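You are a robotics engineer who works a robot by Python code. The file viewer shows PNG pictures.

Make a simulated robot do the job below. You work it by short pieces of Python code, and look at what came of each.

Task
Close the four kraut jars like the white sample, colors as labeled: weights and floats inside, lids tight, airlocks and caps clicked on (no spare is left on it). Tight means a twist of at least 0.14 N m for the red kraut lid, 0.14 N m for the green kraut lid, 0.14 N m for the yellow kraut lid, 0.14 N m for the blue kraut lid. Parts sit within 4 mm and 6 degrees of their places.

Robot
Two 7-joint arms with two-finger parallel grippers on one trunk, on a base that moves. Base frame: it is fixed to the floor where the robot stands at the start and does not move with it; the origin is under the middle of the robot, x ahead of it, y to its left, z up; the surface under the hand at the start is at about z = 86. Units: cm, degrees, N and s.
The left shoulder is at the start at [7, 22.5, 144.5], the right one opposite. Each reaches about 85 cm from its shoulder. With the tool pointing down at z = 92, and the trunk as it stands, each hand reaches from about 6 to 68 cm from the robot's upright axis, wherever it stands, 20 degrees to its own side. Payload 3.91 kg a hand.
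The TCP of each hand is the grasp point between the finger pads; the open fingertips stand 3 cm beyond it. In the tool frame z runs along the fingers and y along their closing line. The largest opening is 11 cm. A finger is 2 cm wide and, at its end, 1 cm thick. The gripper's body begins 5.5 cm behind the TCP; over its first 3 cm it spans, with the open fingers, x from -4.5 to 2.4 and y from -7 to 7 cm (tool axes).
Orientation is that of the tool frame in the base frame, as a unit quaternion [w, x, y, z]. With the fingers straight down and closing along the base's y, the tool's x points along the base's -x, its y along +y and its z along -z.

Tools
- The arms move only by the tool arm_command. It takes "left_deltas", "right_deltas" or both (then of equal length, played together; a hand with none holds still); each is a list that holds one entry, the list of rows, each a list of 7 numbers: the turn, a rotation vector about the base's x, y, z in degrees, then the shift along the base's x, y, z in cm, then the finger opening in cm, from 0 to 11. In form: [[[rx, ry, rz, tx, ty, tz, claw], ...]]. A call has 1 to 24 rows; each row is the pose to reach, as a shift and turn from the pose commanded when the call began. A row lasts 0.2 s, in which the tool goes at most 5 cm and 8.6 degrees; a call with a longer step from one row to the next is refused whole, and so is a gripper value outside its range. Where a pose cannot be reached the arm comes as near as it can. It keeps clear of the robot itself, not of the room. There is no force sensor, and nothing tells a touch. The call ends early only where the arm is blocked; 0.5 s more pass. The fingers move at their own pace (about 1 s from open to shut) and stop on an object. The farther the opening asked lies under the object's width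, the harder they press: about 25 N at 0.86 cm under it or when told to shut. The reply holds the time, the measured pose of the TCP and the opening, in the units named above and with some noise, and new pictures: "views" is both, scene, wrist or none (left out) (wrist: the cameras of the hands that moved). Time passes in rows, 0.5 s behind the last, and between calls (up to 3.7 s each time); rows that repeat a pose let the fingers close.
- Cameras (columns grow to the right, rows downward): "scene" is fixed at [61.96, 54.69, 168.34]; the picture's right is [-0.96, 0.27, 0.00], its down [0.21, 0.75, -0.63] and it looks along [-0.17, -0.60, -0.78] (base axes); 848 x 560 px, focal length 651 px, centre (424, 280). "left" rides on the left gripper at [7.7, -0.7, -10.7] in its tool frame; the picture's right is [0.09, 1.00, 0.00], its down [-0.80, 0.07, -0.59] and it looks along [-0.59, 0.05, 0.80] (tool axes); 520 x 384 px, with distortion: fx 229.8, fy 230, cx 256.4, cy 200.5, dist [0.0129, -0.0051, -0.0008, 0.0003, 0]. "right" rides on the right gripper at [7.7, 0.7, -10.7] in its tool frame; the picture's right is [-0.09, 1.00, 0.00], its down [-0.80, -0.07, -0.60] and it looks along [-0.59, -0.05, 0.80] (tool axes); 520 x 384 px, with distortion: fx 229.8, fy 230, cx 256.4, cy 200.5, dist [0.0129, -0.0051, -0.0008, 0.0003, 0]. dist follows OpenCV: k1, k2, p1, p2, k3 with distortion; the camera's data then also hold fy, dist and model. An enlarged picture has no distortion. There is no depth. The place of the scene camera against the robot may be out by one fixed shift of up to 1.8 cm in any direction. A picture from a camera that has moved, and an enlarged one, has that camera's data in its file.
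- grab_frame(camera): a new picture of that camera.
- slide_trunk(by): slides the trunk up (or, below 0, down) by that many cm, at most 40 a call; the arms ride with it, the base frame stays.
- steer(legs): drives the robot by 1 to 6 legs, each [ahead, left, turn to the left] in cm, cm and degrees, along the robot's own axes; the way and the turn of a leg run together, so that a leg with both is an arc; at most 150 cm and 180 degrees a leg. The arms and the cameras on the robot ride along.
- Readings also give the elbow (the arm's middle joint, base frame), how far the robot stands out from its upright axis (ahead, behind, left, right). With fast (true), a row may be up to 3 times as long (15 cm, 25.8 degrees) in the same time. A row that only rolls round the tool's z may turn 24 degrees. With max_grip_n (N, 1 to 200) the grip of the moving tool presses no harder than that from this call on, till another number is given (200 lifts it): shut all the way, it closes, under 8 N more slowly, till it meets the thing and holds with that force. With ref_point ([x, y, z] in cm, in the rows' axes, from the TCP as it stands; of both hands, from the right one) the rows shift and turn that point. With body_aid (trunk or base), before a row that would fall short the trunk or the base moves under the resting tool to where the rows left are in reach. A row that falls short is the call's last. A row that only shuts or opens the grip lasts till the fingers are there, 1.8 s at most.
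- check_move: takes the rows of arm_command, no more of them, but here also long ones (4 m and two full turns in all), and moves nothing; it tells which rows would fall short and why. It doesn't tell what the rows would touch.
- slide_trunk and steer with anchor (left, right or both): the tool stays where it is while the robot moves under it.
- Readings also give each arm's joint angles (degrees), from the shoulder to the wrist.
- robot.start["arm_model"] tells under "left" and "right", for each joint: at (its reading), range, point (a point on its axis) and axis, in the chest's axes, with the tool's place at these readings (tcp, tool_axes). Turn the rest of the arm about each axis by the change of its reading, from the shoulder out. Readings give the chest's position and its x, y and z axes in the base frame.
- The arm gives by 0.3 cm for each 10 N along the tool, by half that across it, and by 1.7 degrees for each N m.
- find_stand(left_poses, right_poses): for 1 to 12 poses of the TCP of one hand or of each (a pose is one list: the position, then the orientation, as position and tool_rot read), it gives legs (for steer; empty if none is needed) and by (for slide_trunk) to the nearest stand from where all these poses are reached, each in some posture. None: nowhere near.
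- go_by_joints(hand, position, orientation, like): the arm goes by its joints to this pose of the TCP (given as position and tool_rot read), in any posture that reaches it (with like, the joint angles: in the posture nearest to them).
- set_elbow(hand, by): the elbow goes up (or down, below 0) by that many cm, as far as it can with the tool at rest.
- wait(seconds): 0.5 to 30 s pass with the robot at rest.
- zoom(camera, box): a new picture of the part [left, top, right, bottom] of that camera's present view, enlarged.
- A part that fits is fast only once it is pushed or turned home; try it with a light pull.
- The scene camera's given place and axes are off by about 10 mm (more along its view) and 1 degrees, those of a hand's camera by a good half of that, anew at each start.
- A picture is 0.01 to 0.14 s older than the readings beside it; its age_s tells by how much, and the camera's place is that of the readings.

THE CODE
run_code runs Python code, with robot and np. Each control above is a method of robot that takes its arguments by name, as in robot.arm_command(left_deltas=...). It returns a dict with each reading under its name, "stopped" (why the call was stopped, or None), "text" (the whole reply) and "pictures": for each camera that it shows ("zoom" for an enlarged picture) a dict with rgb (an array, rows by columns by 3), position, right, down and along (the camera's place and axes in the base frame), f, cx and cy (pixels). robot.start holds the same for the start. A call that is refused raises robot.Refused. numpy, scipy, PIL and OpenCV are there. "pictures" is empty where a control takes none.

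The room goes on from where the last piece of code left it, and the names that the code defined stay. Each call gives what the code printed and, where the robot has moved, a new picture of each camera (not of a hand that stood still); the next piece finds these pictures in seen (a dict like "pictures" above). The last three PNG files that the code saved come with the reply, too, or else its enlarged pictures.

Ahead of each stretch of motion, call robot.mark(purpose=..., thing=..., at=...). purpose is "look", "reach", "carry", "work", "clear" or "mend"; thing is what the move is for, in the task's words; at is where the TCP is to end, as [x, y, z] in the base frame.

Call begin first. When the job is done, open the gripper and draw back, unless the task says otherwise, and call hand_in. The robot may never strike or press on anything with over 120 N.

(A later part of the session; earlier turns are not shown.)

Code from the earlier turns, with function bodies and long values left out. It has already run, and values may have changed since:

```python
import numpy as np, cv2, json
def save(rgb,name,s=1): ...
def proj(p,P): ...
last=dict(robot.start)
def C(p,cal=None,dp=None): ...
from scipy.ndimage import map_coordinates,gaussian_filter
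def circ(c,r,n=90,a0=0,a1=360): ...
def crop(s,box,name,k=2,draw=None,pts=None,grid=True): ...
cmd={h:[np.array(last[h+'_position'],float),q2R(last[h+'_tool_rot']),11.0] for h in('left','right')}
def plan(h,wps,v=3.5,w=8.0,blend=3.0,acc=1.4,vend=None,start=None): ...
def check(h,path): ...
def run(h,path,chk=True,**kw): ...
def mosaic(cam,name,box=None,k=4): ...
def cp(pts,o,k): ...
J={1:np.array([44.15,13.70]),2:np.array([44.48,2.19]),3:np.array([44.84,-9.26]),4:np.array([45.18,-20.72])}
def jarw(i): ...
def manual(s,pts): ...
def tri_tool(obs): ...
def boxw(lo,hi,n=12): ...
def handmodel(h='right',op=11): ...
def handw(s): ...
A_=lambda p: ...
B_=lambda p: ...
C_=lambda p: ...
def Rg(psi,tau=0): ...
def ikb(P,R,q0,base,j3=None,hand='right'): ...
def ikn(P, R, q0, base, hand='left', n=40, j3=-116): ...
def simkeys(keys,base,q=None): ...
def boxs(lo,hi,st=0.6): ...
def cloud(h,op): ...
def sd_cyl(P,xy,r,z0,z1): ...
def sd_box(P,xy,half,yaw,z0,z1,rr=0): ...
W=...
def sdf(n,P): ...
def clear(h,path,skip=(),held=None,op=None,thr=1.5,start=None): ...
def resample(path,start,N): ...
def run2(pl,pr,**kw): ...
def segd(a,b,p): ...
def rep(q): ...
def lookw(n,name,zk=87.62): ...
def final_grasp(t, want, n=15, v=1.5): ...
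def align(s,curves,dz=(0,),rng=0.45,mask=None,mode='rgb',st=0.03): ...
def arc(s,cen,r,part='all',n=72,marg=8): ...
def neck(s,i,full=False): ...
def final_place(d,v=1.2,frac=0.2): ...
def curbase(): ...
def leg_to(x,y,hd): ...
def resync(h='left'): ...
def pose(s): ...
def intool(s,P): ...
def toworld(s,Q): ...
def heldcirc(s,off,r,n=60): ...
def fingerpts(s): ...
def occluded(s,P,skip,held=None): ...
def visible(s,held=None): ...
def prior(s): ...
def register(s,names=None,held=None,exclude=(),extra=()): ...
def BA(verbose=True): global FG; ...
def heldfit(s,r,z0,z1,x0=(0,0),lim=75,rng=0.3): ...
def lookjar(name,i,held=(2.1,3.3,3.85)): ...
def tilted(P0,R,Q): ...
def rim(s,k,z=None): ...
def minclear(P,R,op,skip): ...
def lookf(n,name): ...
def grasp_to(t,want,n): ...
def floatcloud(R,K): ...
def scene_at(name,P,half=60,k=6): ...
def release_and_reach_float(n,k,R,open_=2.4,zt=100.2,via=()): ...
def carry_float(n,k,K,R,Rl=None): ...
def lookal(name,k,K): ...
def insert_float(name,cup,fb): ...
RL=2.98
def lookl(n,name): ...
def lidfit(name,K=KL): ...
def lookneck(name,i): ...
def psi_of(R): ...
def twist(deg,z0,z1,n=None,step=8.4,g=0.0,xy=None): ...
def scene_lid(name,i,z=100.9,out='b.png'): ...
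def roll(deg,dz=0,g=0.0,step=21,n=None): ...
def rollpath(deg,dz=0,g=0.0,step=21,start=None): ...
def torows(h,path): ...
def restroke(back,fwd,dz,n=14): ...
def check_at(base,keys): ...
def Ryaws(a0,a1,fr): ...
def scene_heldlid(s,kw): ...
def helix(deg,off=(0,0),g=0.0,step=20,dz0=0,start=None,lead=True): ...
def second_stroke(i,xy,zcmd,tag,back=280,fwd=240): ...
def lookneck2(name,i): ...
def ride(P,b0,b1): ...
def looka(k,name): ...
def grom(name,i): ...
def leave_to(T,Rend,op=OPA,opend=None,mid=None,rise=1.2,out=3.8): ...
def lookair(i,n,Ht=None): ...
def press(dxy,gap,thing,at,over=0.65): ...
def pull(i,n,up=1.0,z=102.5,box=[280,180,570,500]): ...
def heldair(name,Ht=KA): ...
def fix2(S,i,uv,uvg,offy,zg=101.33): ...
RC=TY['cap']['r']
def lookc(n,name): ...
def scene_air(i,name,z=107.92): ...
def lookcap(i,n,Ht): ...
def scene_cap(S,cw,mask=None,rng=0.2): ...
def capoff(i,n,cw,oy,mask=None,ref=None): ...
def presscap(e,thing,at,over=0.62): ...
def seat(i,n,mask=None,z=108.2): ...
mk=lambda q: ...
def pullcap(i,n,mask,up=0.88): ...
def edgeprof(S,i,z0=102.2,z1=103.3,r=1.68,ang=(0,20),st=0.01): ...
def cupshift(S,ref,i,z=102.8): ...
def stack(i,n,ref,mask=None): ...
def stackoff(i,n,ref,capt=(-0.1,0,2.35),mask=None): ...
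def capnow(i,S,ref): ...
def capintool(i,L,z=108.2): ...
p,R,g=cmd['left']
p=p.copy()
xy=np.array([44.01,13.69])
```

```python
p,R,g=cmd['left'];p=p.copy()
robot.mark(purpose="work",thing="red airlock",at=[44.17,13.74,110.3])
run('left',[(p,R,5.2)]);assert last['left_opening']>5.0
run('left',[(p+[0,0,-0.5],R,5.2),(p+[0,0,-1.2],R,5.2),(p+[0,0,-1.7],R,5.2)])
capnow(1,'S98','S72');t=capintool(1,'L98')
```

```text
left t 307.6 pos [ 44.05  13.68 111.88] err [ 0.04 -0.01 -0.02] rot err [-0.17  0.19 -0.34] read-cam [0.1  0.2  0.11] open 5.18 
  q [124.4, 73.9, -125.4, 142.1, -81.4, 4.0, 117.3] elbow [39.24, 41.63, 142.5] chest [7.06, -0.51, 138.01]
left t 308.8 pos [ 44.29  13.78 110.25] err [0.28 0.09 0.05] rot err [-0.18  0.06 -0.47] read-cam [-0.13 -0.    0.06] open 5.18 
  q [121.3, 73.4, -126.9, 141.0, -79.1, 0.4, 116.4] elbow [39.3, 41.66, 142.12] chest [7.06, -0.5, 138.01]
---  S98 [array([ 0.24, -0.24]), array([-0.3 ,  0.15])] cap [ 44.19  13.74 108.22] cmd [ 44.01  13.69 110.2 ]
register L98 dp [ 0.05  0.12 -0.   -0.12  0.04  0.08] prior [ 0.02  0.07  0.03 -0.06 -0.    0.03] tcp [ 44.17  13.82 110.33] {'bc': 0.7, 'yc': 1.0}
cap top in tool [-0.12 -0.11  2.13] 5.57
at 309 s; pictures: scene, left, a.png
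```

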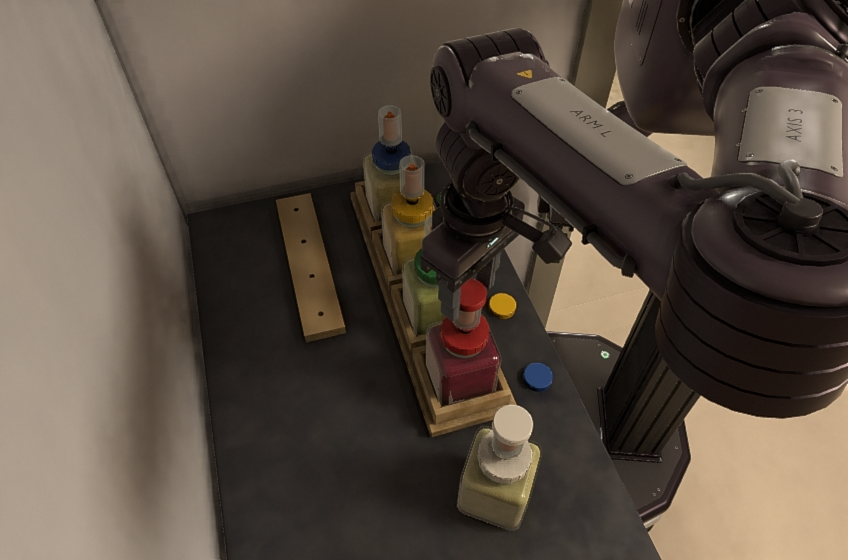

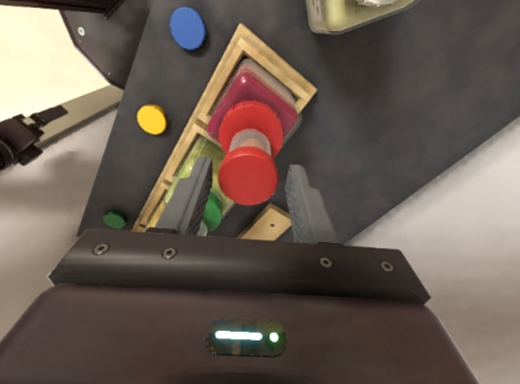

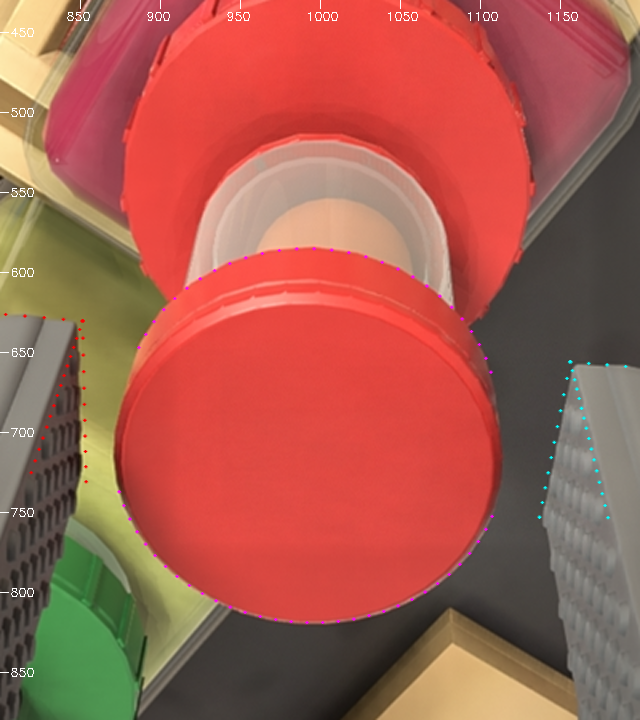

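```python
p,R,g=cmd['left'];p=p.copy()
run('left',[(p+R.apply([0,-0.09,0]),R,5.2)],chk=False)
t=capintool(1,'L99')
```

```text
left t 309.2 pos [ 44.24  13.74 110.31] err [0.3  0.1  0.11] rot err [-0.21  0.06 -0.47] read-cam [-0.13 -0.01  0.04] open 5.18 
  q [121.4, 73.4, -126.8, 141.1, -79.1, 0.5, 116.5] elbow [39.8, 41.45, 141.79] chest [7.07, -0.51, 138.01]
register L99 dp [ 0.04  0.08  0.01 -0.12  0.04  0.07] prior [ 0.    0.03  0.03 -0.06 -0.    0.02] tcp [ 44.12  13.78 110.38] {'bc': 0.7, 'yc': 0.8}
cap top in tool [-0.11 -0.05  2.18] 5.47
at 309 s; pictures: scene, a.png
```

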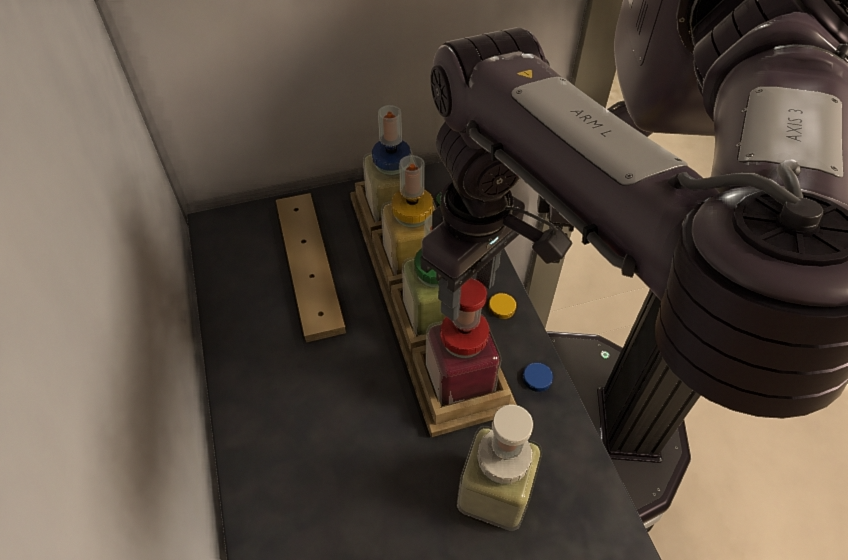

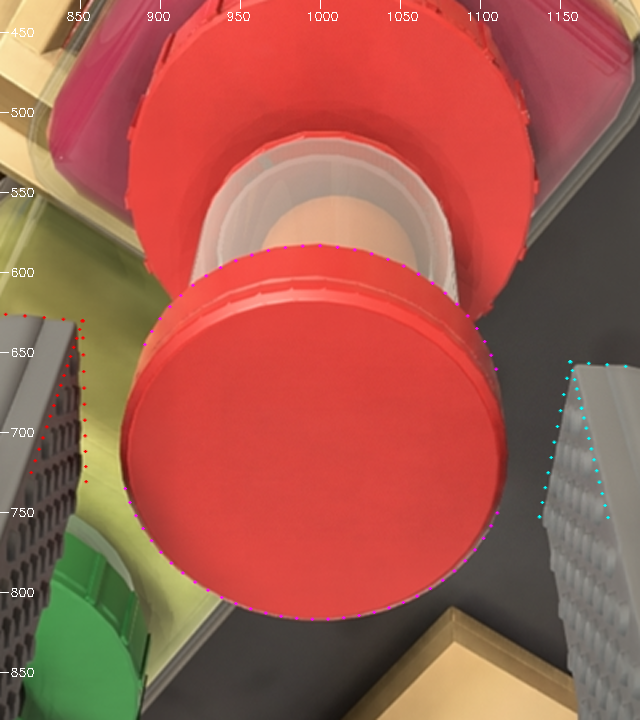

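```python
p,R,g=cmd['left'];p=p.copy()+R.apply([0,-0.03,0])
run('left',[(p,R,5.2),(p,R,0.0)],chk=False,max_grip_n=2)
capnow(1,'S100','S72')
run('left',[(p+[0,0,0.2],R,0),(p+[0,0,0.42],R,0)],chk=False)
capnow(1,'S101','S72')
save(np.hstack([crop(s,[290,130,560,520],None,2.2,[circ([*J[1],102.69],1.68,24)]) for s in('S98','S100','S101')]),'b.png')
```

```text
left t 310.6 pos [ 44.12  13.69 110.26] err [0.21 0.06 0.06] rot err [-0.29  0.33 -0.37] read-cam [0.07 0.04 0.02] open 4.03 
  q [121.3, 73.4, -126.7, 141.1, -79.1, 0.6, 116.5] elbow [39.8, 41.45, 141.79] chest [7.06, -0.51, 138.02]
---  S100 [array([1.52, 1.69]), array([-0.22, -0.02])] cap [ 44.15  13.74 108.17] cmd [ 43.91  13.63 110.2 ]
left t 311.5 pos [ 44.05  13.74 110.64] err [0.14 0.12 0.02] rot err [-0.22  0.23 -0.37] read-cam [-0.05  0.07  0.03] open 4.11 
  q [121.7, 73.6, -126.2, 141.4, -79.7, 1.3, 116.8] elbow [39.55, 41.69, 141.75] chest [7.07, -0.51, 138.01]
---  S101 [array([ 4.36, -8.69]), array([-0.32,  0.1 ])] cap [ 44.09  13.74 108.48] cmd [ 43.91  13.63 110.62]
at 312 s; pictures: scene, left, b.png
```

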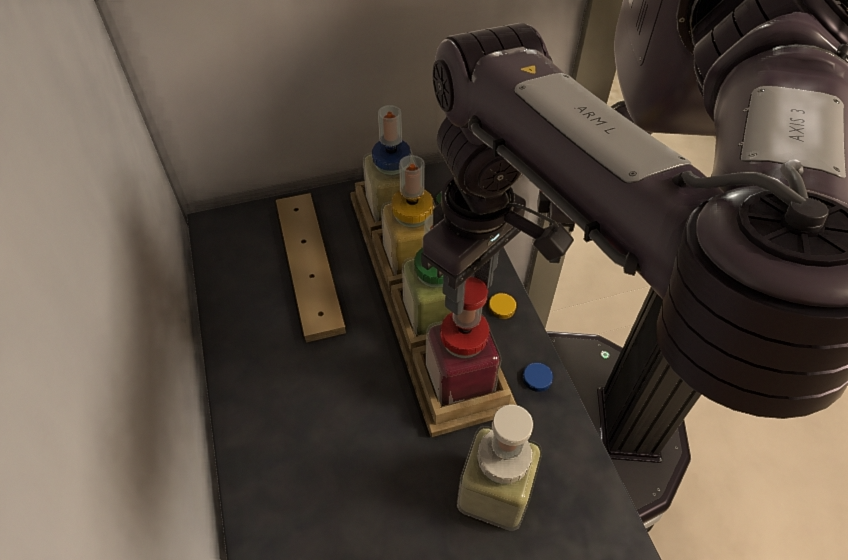

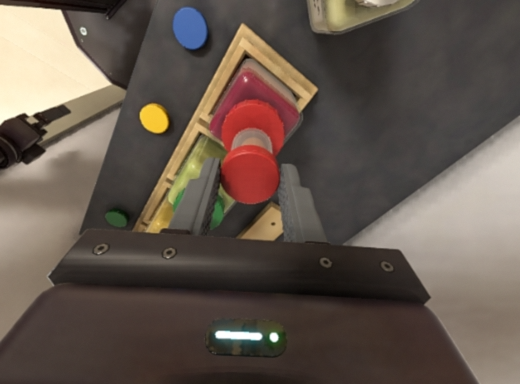

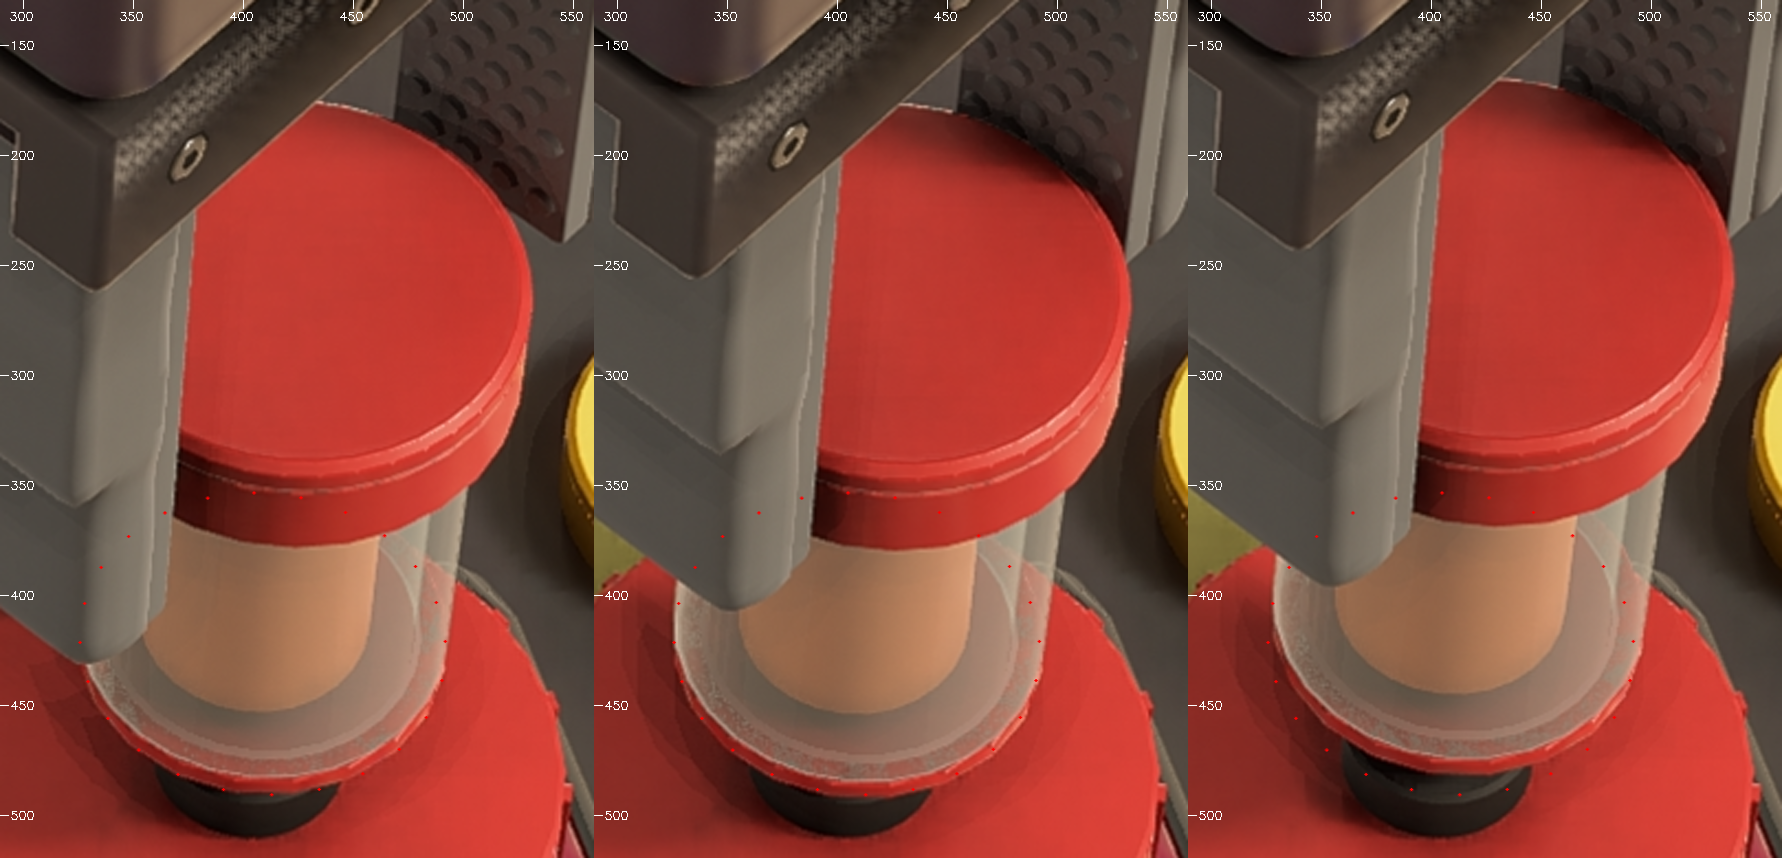

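```python
def ucen(S,i,z,r,w=0.2):
    """sideways centre (cm, along picture right) and half width of a cylinder's silhouette at height z"""
    c=C(S);F=gaussian_filter(c['rgb'].astype(float),(0.8,0.8,0));v=np.r_[J[i],z]-c['position'];h=np.array([v[1],-v[0],0]);h/=np.linalg.norm(h)
    if h@c['right']<0:h=-h
    out=[]
    for s in(-1,1):
        rs=np.arange(r-w,r+w,0.004);prof=[]
        for rr in rs:
            q=proj(c,np.array([np.r_[J[i],zz]+s*rr*h for zz in np.linspace(z-0.15,z+0.15,7)]))
            prof.append([map_coordinates(F[...,k],[q[:,1],q[:,0]],order=1).mean() for k in range(3)])
        g=gaussian_filter(np.linalg.norm(np.gradient(np.array(prof),axis=0),axis=1),2);k=int(np.argmax(g));out.append(s*rs[k])
    return round((out[0]+out[1])/2,3),round((out[1]-out[0])/2,3)
for i in(2,3,4): scene_at('S102_%d'%i,[*J[i],104])
for i,S in((1,'S70_1'),(1,'S72'),(1,'S91'),(1,'S93'),(1,'S97'),(3,'S57'),(3,'S102_3'),(4,'S102_4')):
    print(i,S,'grommet',ucen(S,i,101.05,0.9,0.12),'lid',ucen(S,i,100.0,2.98,0.15),'cup low',ucen(S,i,103.6,1.68,0.12),'cup high',ucen(S,i,105.5,1.68,0.12))
save(np.hstack([crop('S102_%d'%i,[280,60,570,500],None,1.8) for i in(2,3,4)]),'b.png')
```

```text
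1 S70_1 grommet (np.float64(0.024), np.float64(0.992)) lid (np.float64(-0.014), np.float64(2.98)) cup low (np.float64(-0.02), np.float64(1.696)) cup high (np.float64(-0.018), np.float64(1.694))
1 S72 grommet (np.float64(-0.022), np.float64(0.994)) lid (np.float64(-0.016), np.float64(2.978)) cup low (np.float64(-0.02), np.float64(1.696)) cup high (np.float64(-0.004), np.float64(1.68))
1 S91 grommet (np.float64(-0.038), np.float64(0.946)) lid (np.float64(-0.018), np.float64(2.984)) cup low (np.float64(-0.03), np.float64(1.694)) cup high (np.float64(0.002), np.float64(1.666))
1 S93 grommet (np.float64(0.102), np.float64(0.914)) lid (np.float64(-0.02), np.float64(2.982)) cup low (np.float64(-0.032), np.float64(1.696)) cup high (np.float64(-0.008), np.float64(1.68))
1 S97 grommet (np.float64(-0.052), np.float64(0.952)) lid (np.float64(-0.02), np.float64(2.978)) cup low (np.float64(-0.022), np.float64(1.698)) cup high (np.float64(0.006), np.float64(1.678))
3 S57 grommet (np.float64(0.002), np.float64(0.89)) lid (np.float64(0.068), np.float64(2.982)) cup low (np.float64(-0.008), np.float64(1.704)) cup high (np.float64(-0.008), np.float64(1.704))
3 S102_3 grommet (np.float64(0.002), np.float64(0.89)) lid (np.float64(0.068), np.float64(2.982)) cup low (np.float64(-0.008), np.float64(1.704)) cup high (np.float64(-0.008), np.float64(1.704))
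4 S102_4 grommet (np.float64(0.006), np.float64(0.878)) lid (np.float64(-0.026), np.float64(3.008)) cup low (np.float64(-0.002), np.float64(1.702)) cup high (np.float64(-0.008), np.float64(1.7))
at 312 s; pictures: b.png
```

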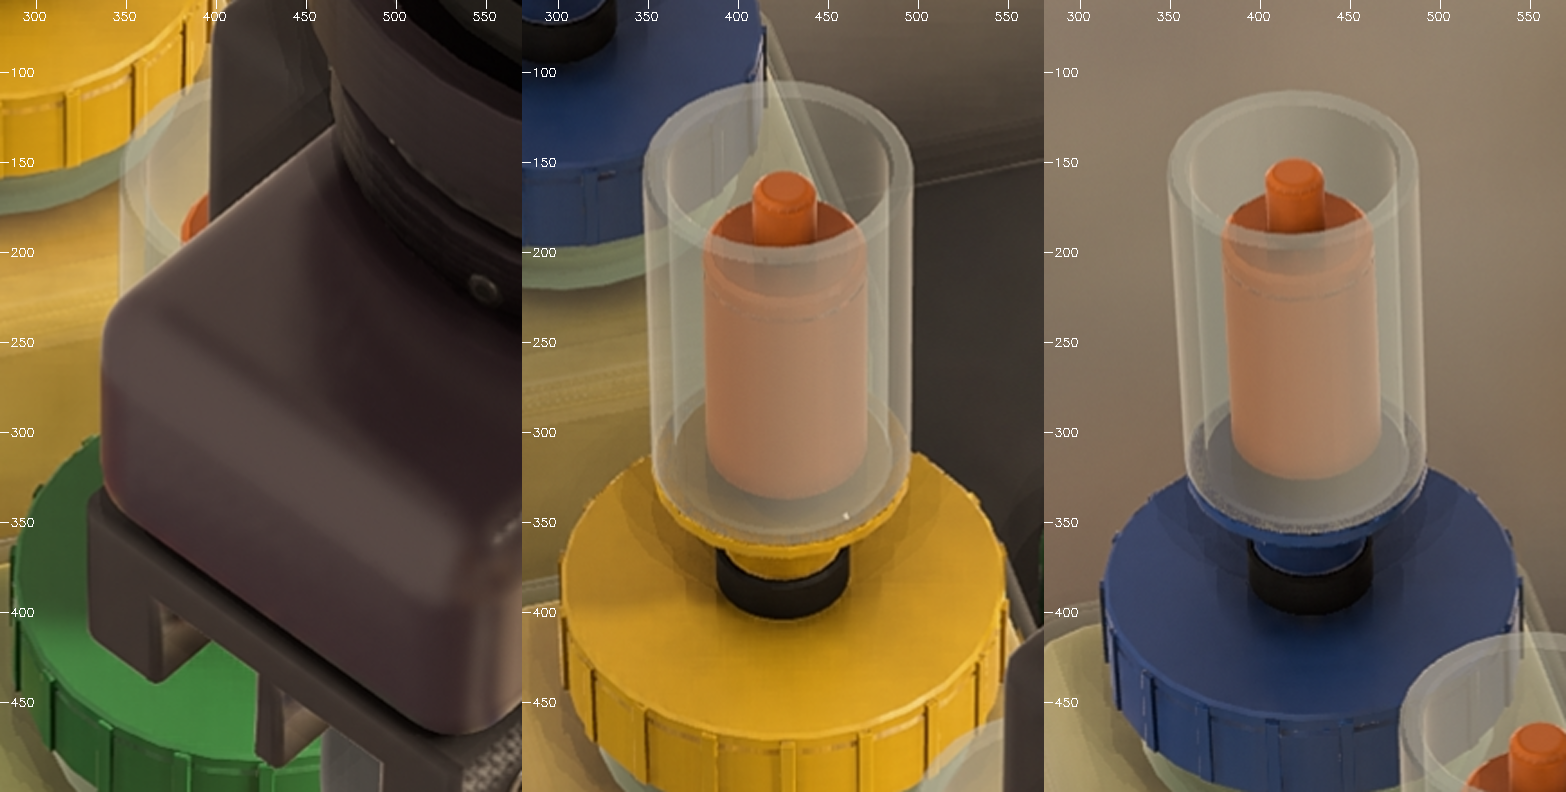

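```python
def redge(S,i,z,r=1.69,w=0.14,s=1,dz=0.3):
    c=C(S);F=gaussian_filter(c['rgb'].astype(float),(0.8,0.8,0));v=np.r_[J[i],z]-c['position'];h=np.array([v[1],-v[0],0]);h/=np.linalg.norm(h)
    if h@c['right']<0:h=-h
    rs=np.arange(r-w,r+w,0.003);prof=[]
    for rr in rs:
        q=proj(c,np.array([np.r_[J[i],zz]+s*rr*h for zz in np.linspace(z-dz,z+dz,15)]))
        prof.append([map_coordinates(F[...,k],[q[:,1],q[:,0]],order=1).mean() for k in range(3)])
    g=gaussian_filter(np.linalg.norm(np.gradient(np.array(prof),axis=0),axis=1),2);k=int(np.argmax(g));return float(round(rs[k],3))
for i,Ss in((1,['S68','S69','S70_1','S72','S73','S81','S82','S83','S86','S87','S91','S92_0','S93','S96','S97','S100']),(3,['S54','S55','S56','S57','S102_3']),(4,['S59','S60','S102_4'])):
    for S in Ss: print(i,S,'cup right edge at z',[redge(S,i,z) for z in(103.4,104.2,105.0,105.8,106.6)],'lid right',redge(S,i,100.0,3.0,0.1),'lid left',redge(S,i,100.0,3.0,0.1,-1))
```

```text
1 S68 cup right edge at z [1.676, 1.676, 1.673, 1.67, 1.667] lid right 2.963 lid left 2.996
1 S69 cup right edge at z [1.67, 1.67, 1.667, 1.658, 1.655] lid right 2.963 lid left 2.993
1 S70_1 cup right edge at z [1.676, 1.676, 1.676, 1.673, 1.673] lid right 2.963 lid left 2.996
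1 S72 cup right edge at z [1.676, 1.676, 1.676, 1.676, 1.673] lid right 2.957 lid left 2.993
1 S73 cup right edge at z [1.706, 1.709, 1.715, 1.817, 1.598] lid right 2.963 lid left 2.999
1 S81 cup right edge at z [1.685, 1.682, 1.682, 1.799, 1.598] lid right 2.96 lid left 3.002
1 S82 cup right edge at z [1.685, 1.685, 1.685, 1.82, 1.589] lid right 2.96 lid left 2.999
1 S83 cup right edge at z [1.688, 1.685, 1.685, 1.829, 1.595] lid right 2.96 lid left 2.996
1 S86 cup right edge at z [1.637, 1.631, 1.625, 1.829, 1.763] lid right 2.957 lid left 2.999
1 S87 cup right edge at z [1.631, 1.622, 1.613, 1.823, 1.829] lid right 2.96 lid left 2.993
1 S91 cup right edge at z [1.664, 1.664, 1.664, 1.829, 1.577] lid right 2.963 lid left 2.999
1 S92_0 cup right edge at z [1.652, 1.646, 1.643, 1.829, 1.664] lid right 2.96 lid left 2.999
1 S93 cup right edge at z [1.664, 1.664, 1.664, 1.787, 1.568] lid right 2.96 lid left 2.999
1 S96 cup right edge at z [1.673, 1.667, 1.667, 1.817, 1.628] lid right 2.957 lid left 3.002
1 S97 cup right edge at z [1.676, 1.673, 1.676, 1.823, 1.646] lid right 2.957 lid left 2.999
1 S100 cup right edge at z [1.706, 1.709, 1.709, 1.823, 1.718] lid right 2.96 lid left 3.002
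3 S54 cup right edge at z [1.679, 1.673, 1.667, 1.661, 1.655] lid right 3.038 lid left 2.933
3 S55 cup right edge at z [1.655, 1.649, 1.643, 1.637, 1.634] lid right 3.035 lid left 3.026
3 S56 cup right edge at z [1.634, 1.628, 1.622, 1.616, 1.613] lid right 3.014 lid left 3.029
3 S57 cup right edge at z [1.694, 1.703, 1.7, 1.694, 1.688] lid right 3.05 lid left 2.99
3 S102_3 cup right edge at z [1.694, 1.703, 1.7, 1.694, 1.688] lid right 3.05 lid left 2.993
4 S59 cup right edge at z [1.7, 1.694, 1.703, 1.7, 1.706] lid right 2.981 lid left 3.032
4 S60 cup right edge at z [1.694, 1.688, 1.688, 1.691, 1.688] lid right 2.978 lid left 3.035
4 S102_4 cup right edge at z [1.7, 1.694, 1.7, 1.697, 1.691] lid right 2.984 lid left 3.032
at 312 s; pictures: none, as the robot has not moved
```

```python
W['cap1']=('c',J[1],2.07,107.15,108.35);W['air1']=('c',J[1],1.68,102.7,108.0)
p,R,g=cmd['left']
for tau,zt in((52,104.3),(60,104.5)):
  for psi in(-110,-125,-140,-155,-170,-185):
    Rt=Rg(psi,tau);T=np.r_[J[1],zt];back=-Rt.apply([0,0,1])
    pth=[(p+[0,0,2.5],R,5),(T+back*6+[0,0,1],Rt,5),(T,Rt,5),(T+[0,0,3],Rt,5),(T-[0,0,0.7],Rt,5)]
    print(tau,psi,minclear(T,Rt,3.3,('air1',)),minclear(T,Rt,5.6,('air1','cap1','neck1','grom1')),check('left',pth)[:150])
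```

```text
52 -110 (0.26, 'cap1', 'fing') (0.79, 'sample_top', 'cam') every row is in reach
52 -125 (0.26, 'cap1', 'fing') (3.27, 'jar1', 'tip') every row is in reach
52 -140 (0.26, 'cap1', 'fing') (3.27, 'jar1', 'tip') every row is in reach
52 -155 (0.26, 'cap1', 'fing') (3.27, 'jar1', 'tip') every row is in reach
52 -170 (0.26, 'cap1', 'fing') (3.27, 'jar1', 'tip') every row is in reach
52 -185 (0.26, 'cap1', 'fing') (3.27, 'jar1', 'tip') every row is in reach
60 -110 (0.5, 'cap1', 'fing') (0.79, 'sample_top', 'cam') every row is in reach
60 -125 (0.5, 'cap1', 'fing') (2.63, 'sample_top', 'rail') every row is in reach
60 -140 (0.5, 'cap1', 'fing') (3.73, 'jar1', 'tip') every row is in reach
60 -155 (0.5, 'cap1', 'fing') (3.73, 'jar1', 'tip') every row is in reach
60 -170 (0.5, 'cap1', 'fing') (3.73, 'jar1', 'tip') left hand would fall short: row 2 (row 2: joint 3, 5 at its end (1 is at the shoulder); short by 0.3 cm and 5.0 degrees; another posture of the arm re
60 -185 (0.5, 'cap1', 'fing') (3.73, 'jar1', 'tip') left hand would fall short: row 2, 3 (row 2: joint 3, 5 at its end (1 is at the shoulder); short by 0.9 cm and 14.0 degrees; another posture of the ar
at 312 s; pictures: scene
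```

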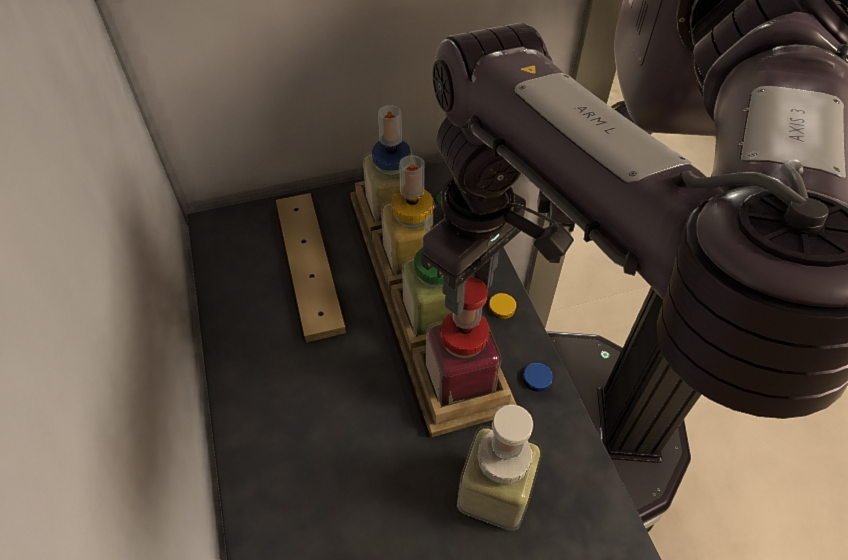

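```python
p,R,g=cmd['left'];p=p.copy()
off=np.array([-0.17,-0.08,-0.05])
OPT=6.4
def swing(p,psi0,psi1,tau1,T,op,n=6):
    wp=[]
    for k in range(1,n+1):
        f=k/n;ft=f**1.5;wp.append((p+(T-p)*np.array([f,f,ft]),Rg(psi0+(psi1-psi0)*f,tau1*ft),op))
    return wp
Tt=np.r_[J[1],104.3]+off
path=plan('left',swing(p,-58,-155,55,Tt,OPT),v=2.5,w=8,blend=0.5,start=[p,R,OPT])
clear('left',path,thr=4,op=OPT);print(check('left',path),len(path))
```

```text
clearance 16 rows {'cap1': (0.87, 'tip', 1), 'neck1': (1.19, 'tip', 15), 'air1': (1.26, 'tip', 1), 'grom1': (2.69, 'fing', 15), 'jar1': (3.31, 'tip', 15), 'neck2': (3.86, 'tip', 15)}
every row is in reach 16
at 312 s; pictures: scene
```

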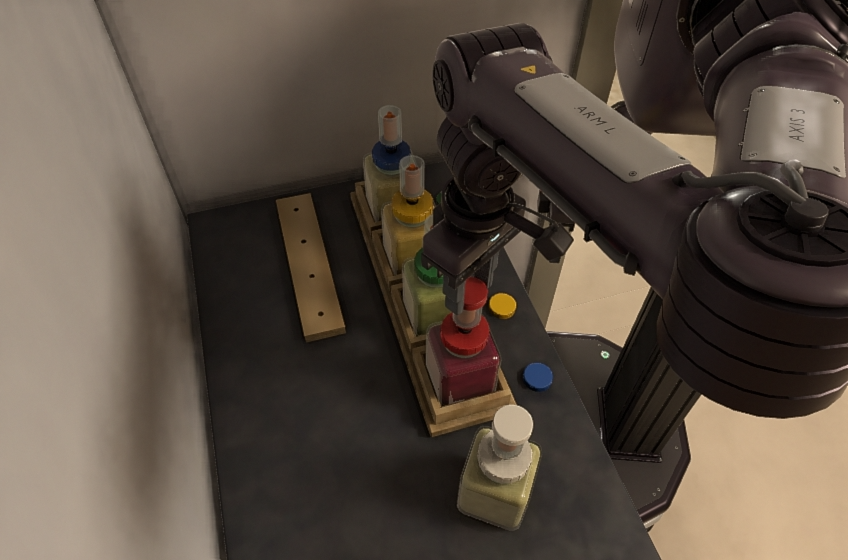

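```python
OPT=7.2
path=plan('left',swing(p,-58,-155,55,Tt,OPT),v=2.5,w=8,blend=0.5,start=[p,R,OPT])
clear('left',path,thr=3,op=OPT)
robot.mark(purpose="mend",thing="red airlock",at=[44.16,13.74,104.3])
run('left',[(p,R,OPT)],chk=False,max_grip_n=24);assert last['left_opening']>6.8
capnow(1,'S103','S72')
run('left',path)
mosaic('left','L104');scene_at('S104',[*J[1],105.5])
D=[circ([*J[1],108.33],RC,36),circ([*J[1],102.83],1.68,36),circ([*J[1],101.33],0.9,24),circ([*J[1],100.8],2.9,36)]
crop('L104',[650,300,1350,1000],'a.png',1.4,D);crop('S104',[200,0,650,560],'b.png',1.4,D);
```

```text
clearance 16 rows {'cap1': (1.26, 'tip', 1), 'neck1': (1.43, 'tip', 15), 'air1': (1.65, 'tip', 1)}
left t 312.9 pos [ 43.98  13.66 110.66] err [0.07 0.03 0.04] rot err [ 0.02  0.33 -0.39] read-cam [0.03 0.11 0.02] open 7.16 
  q [121.6, 73.1, -126.1, 141.4, -79.7, 1.4, 117.2] elbow [39.63, 41.24, 142.26] chest [7.06, -0.5, 138.01]
---  S103 [array([ 0.87, -2.69]), array([-0.22,  0.18])] cap [ 44.18  13.74 108.3 ] cmd [ 43.91  13.63 110.62]
left t 317.8 pos [ 44.15  13.63 104.34] err [ 0.16 -0.02  0.09] rot err [-0.07 -0.37 -0.38] read-cam [-0.05  0.13  0.23] open 7.16 
  q [94.4, 62.7, -127.1, 97.9, -71.6, 50.9, -18.5] elbow [44.24, 37.48, 138.19] chest [7.09, -0.53, 138.32]
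at 318 s; pictures: scene, left, a.png, b.png
```

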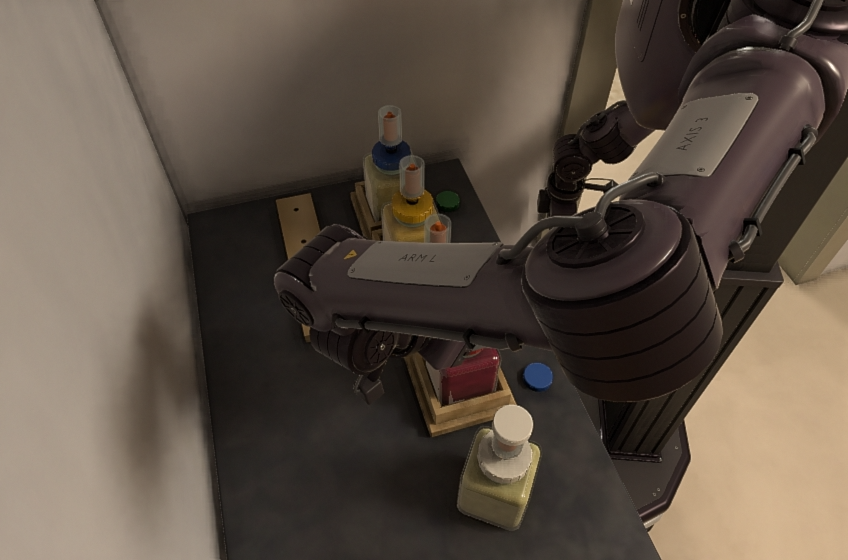

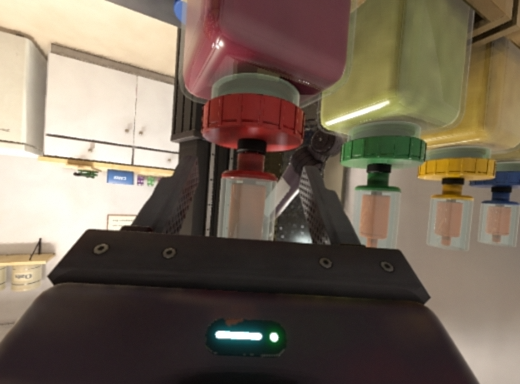

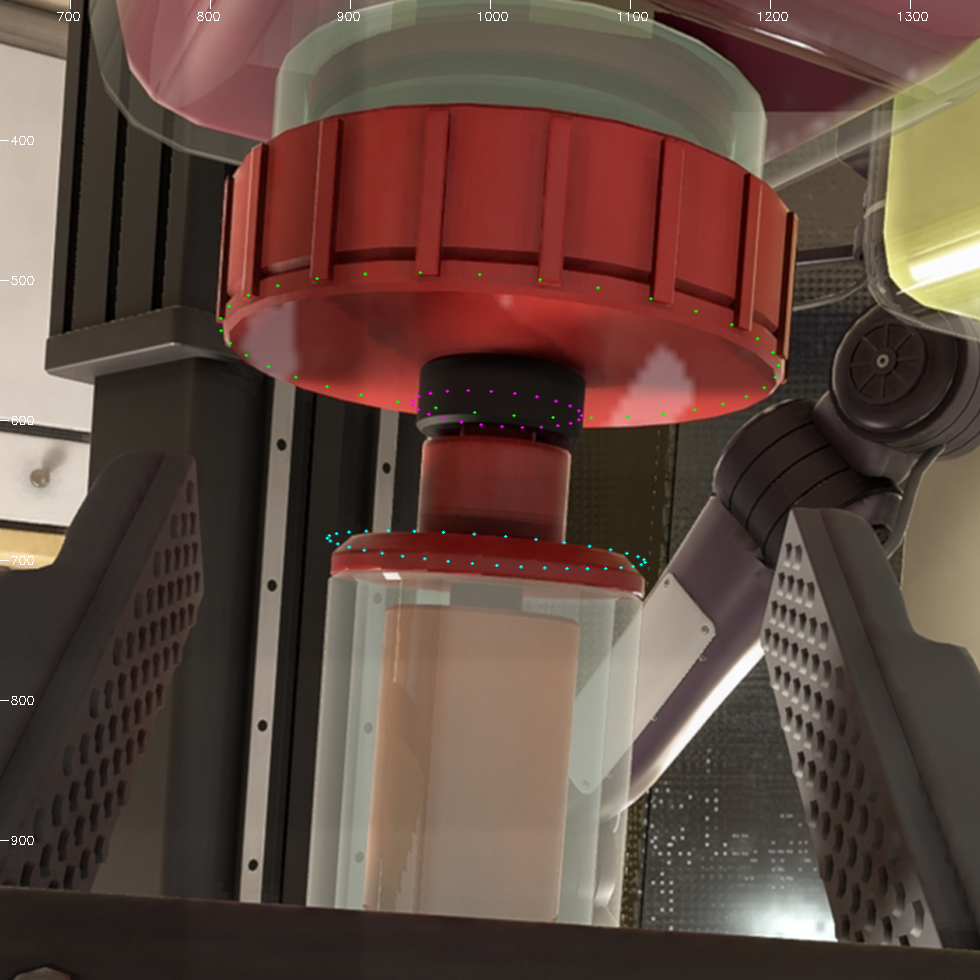

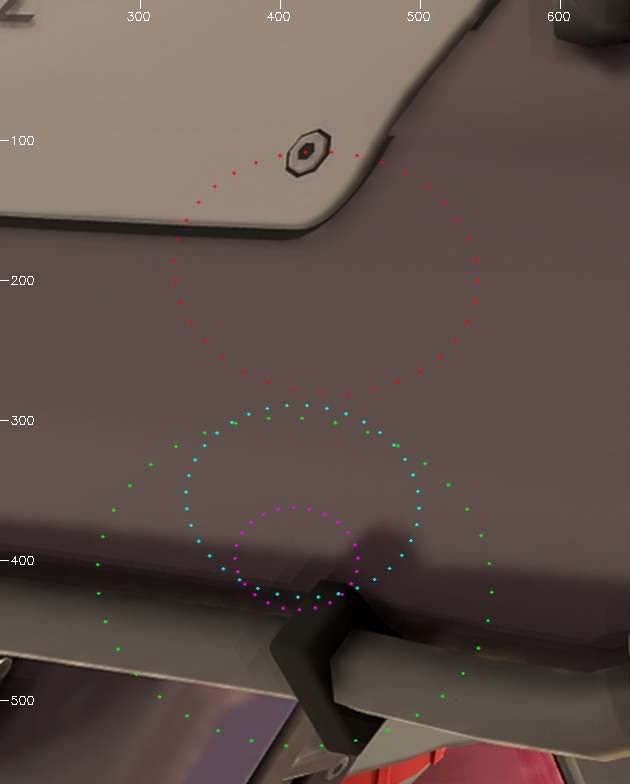

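```python
def seatview(name,i,k=6,half=(43,32)):
    base=name+'_b';mosaic('left',base,[0,0,520,384],1)
    q=proj(C(base),np.r_[J[i],101.5])[0]
    mosaic('left',name,[q[0]-half[0],q[1]-half[1],q[0]+half[0],q[1]+half[1]],k);return C(name)['rgb']
a=seatview('L105',1);b=seatview('L105g',2)
print(a.shape,b.shape)
br=lambda im:(255*(im/255.)**0.6).astype(np.uint8)
save(np.hstack([cv2.resize(br(x)[::-1,::-1],None,fx=1.7,fy=1.7,interpolation=cv2.INTER_CUBIC) for x in(a,b)]),'a.png')
L='L104'
d,v,P=align(L,[arc(L,[*J[1],99.23],RL,(0,70)),arc(L,[*J[1],100.8],0.9,(0,70)),arc(L,[*J[1],100.8],2.85,(110,180))],dz=(-0.2,0,0.2),rng=0.3);print(d,v,intool(L,np.r_[J[1],104.3]+d))
crop(L,[650,300,1350,1000],'b.png',1.3,[P]+fingerpts(L));
```

```text
(384, 516, 3) (384, 516, 3)
[0.28 0.09 0.18] 3.16 [ 0.09 -0.06 -0.36]
at 318 s; pictures: a.png, b.png
```

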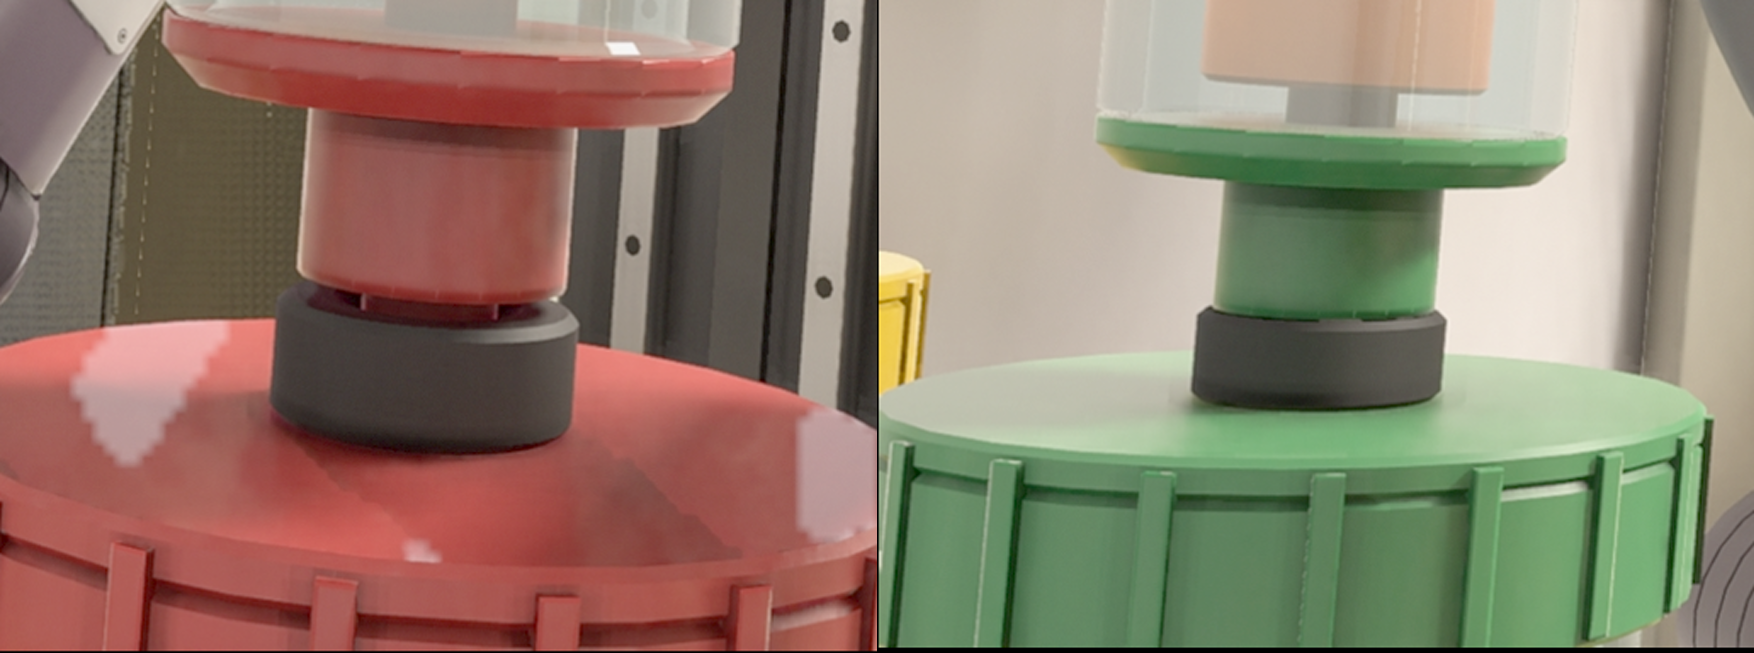

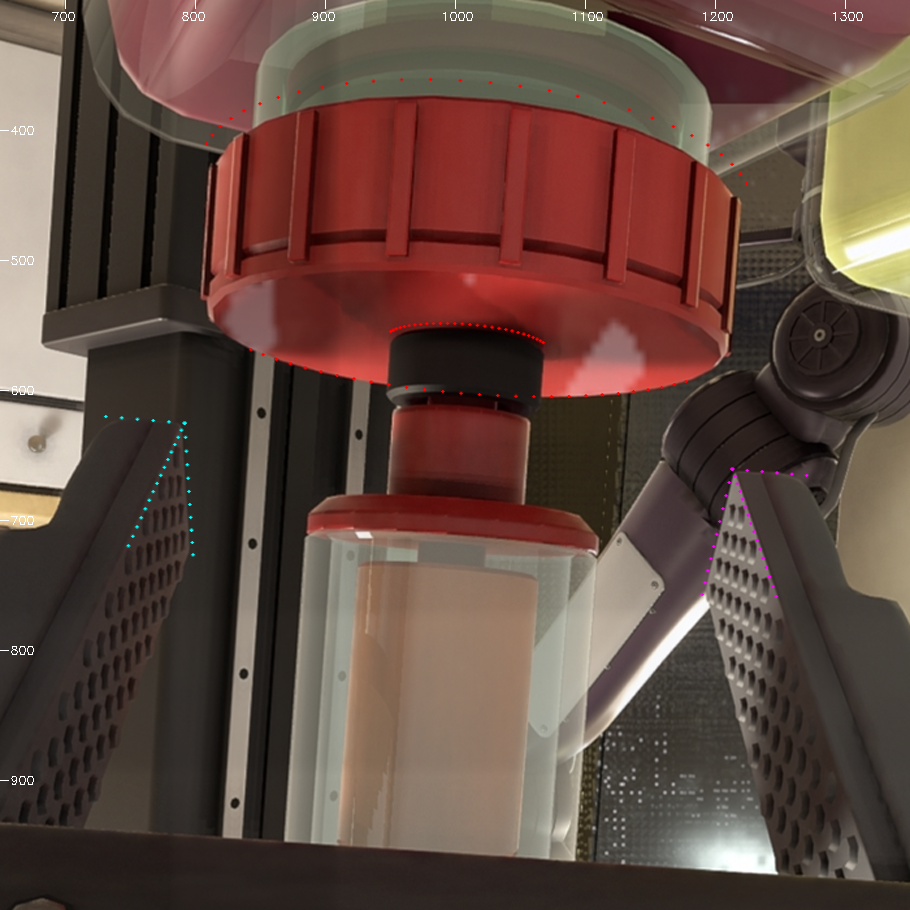

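```python
p,R,g=cmd['left'];p=p.copy()
run('left',[(p,R,0.0)],chk=False,max_grip_n=24);print(last['left_opening']);assert 3.1<last['left_opening']<3.45
a=seatview('L106',1)
run('left',[(p+[0,0,z],R,0) for z in(0.6,1.6,2.5,2.8,2.5,1.8,1.2)])
b=seatview('L107',1)
def show(*ims,k=1.7): save(np.hstack([cv2.resize(br(x)[::-1,::-1],None,fx=k,fy=k,interpolation=cv2.INTER_CUBIC) for x in ims]),'a.png')
show(a,b)
```

```text
left t 319.1 pos [ 44.22  13.61 104.28] err [ 0.24 -0.05  0.03] rot err [-0.13  0.03 -0.45] read-cam [-0.12  0.11  0.28] open 3.32 
  q [94.2, 62.5, -127.1, 97.7, -71.7, 51.3, -18.7] elbow [44.22, 37.15, 138.13] chest [7.1, -0.54, 138.32]
3.32
left t 321.4 pos [ 44.13  13.66 105.51] err [0.14 0.01 0.06] rot err [-0.24  0.03 -0.41] read-cam [ 0.05  0.03 -0.02] open 3.32 
  q [95.3, 63.6, -126.1, 98.8, -73.8, 51.3, -18.7] elbow [44.23, 37.43, 138.58] chest [7.12, -0.56, 138.32]
at 321 s; pictures: scene, left, a.png
```

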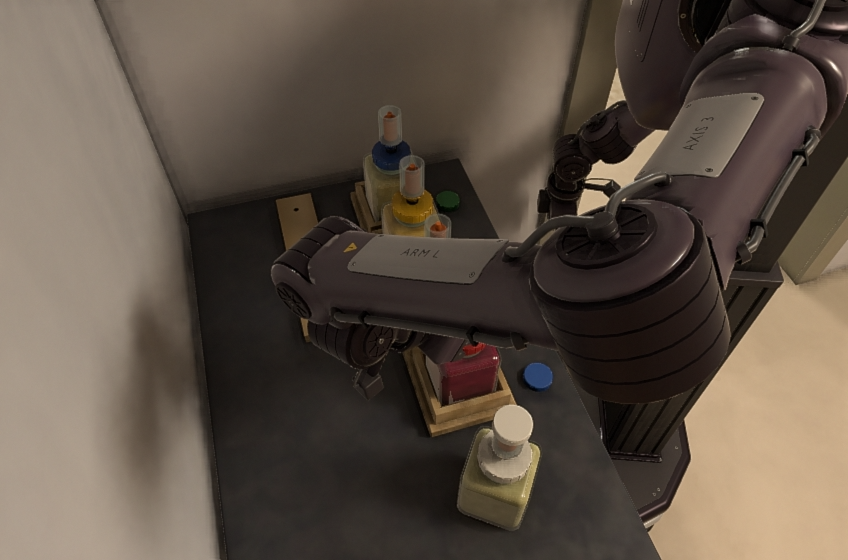

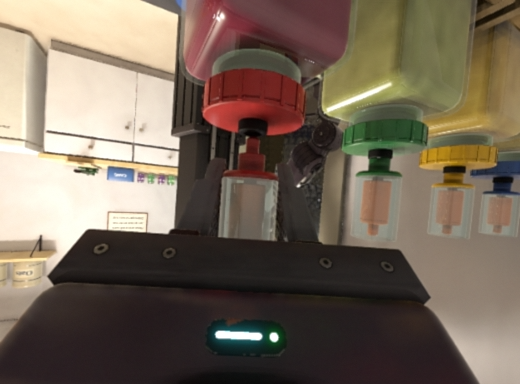

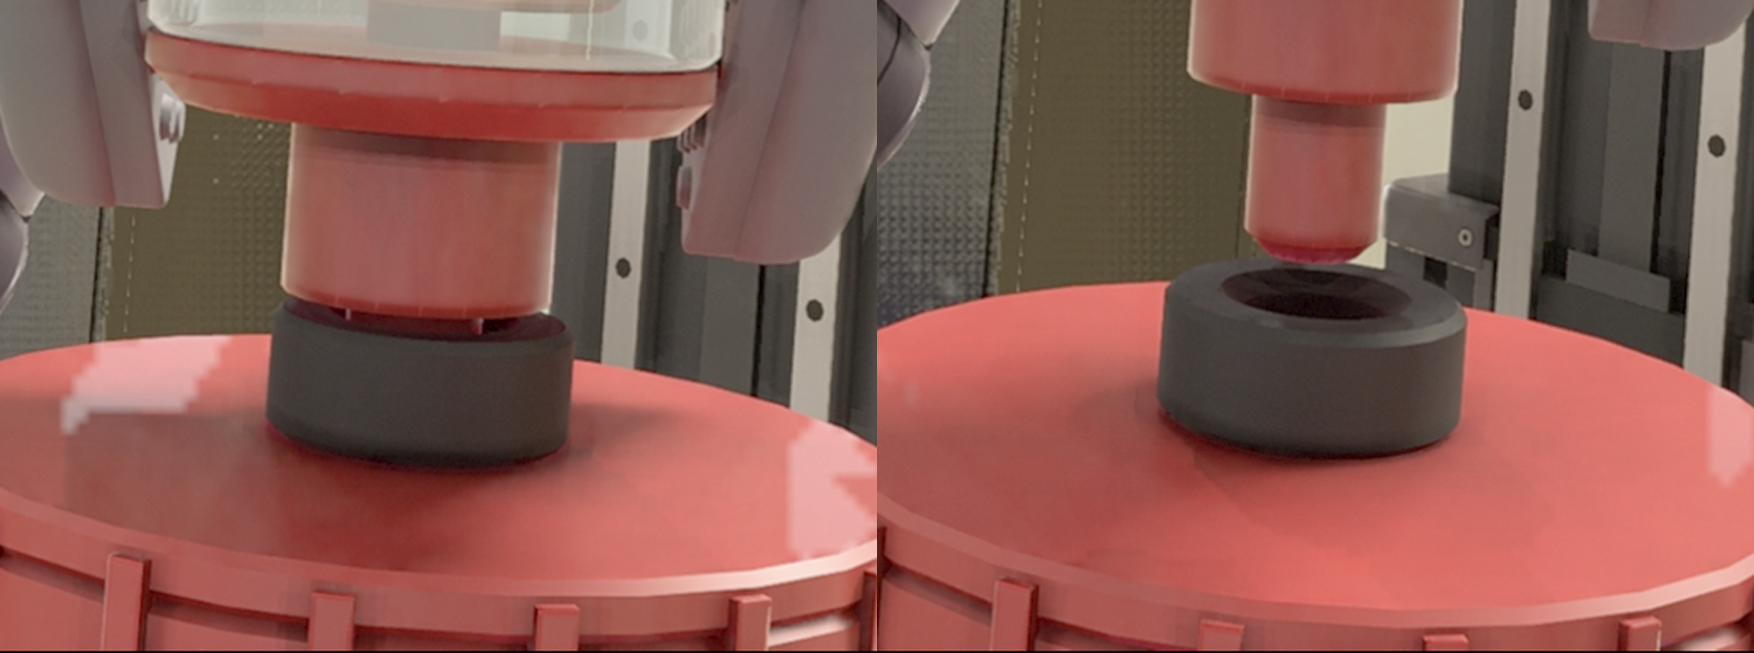

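```python
p0,R,g=cmd['left'];p0=p0.copy()
run('left',[(p0+[0,0,-z],R,0) for z in(0.3,0.7,1.1,1.5,1.8,1.95)])
a=seatview('L108',1);show(b,a)
```

```text
left t 322.9 pos [ 44.17  13.49 104.13] err [ 0.19 -0.17  0.63] rot err [-0.22 -0.02 -0.35] read-cam [-0.05  0.25  0.06] open 3.32 
  q [93.2, 62.4, -126.2, 97.0, -72.2, 51.1, -19.3] elbow [44.62, 36.99, 137.64] chest [6.95, -0.61, 138.31]
at 323 s; pictures: scene, left, a.png
```

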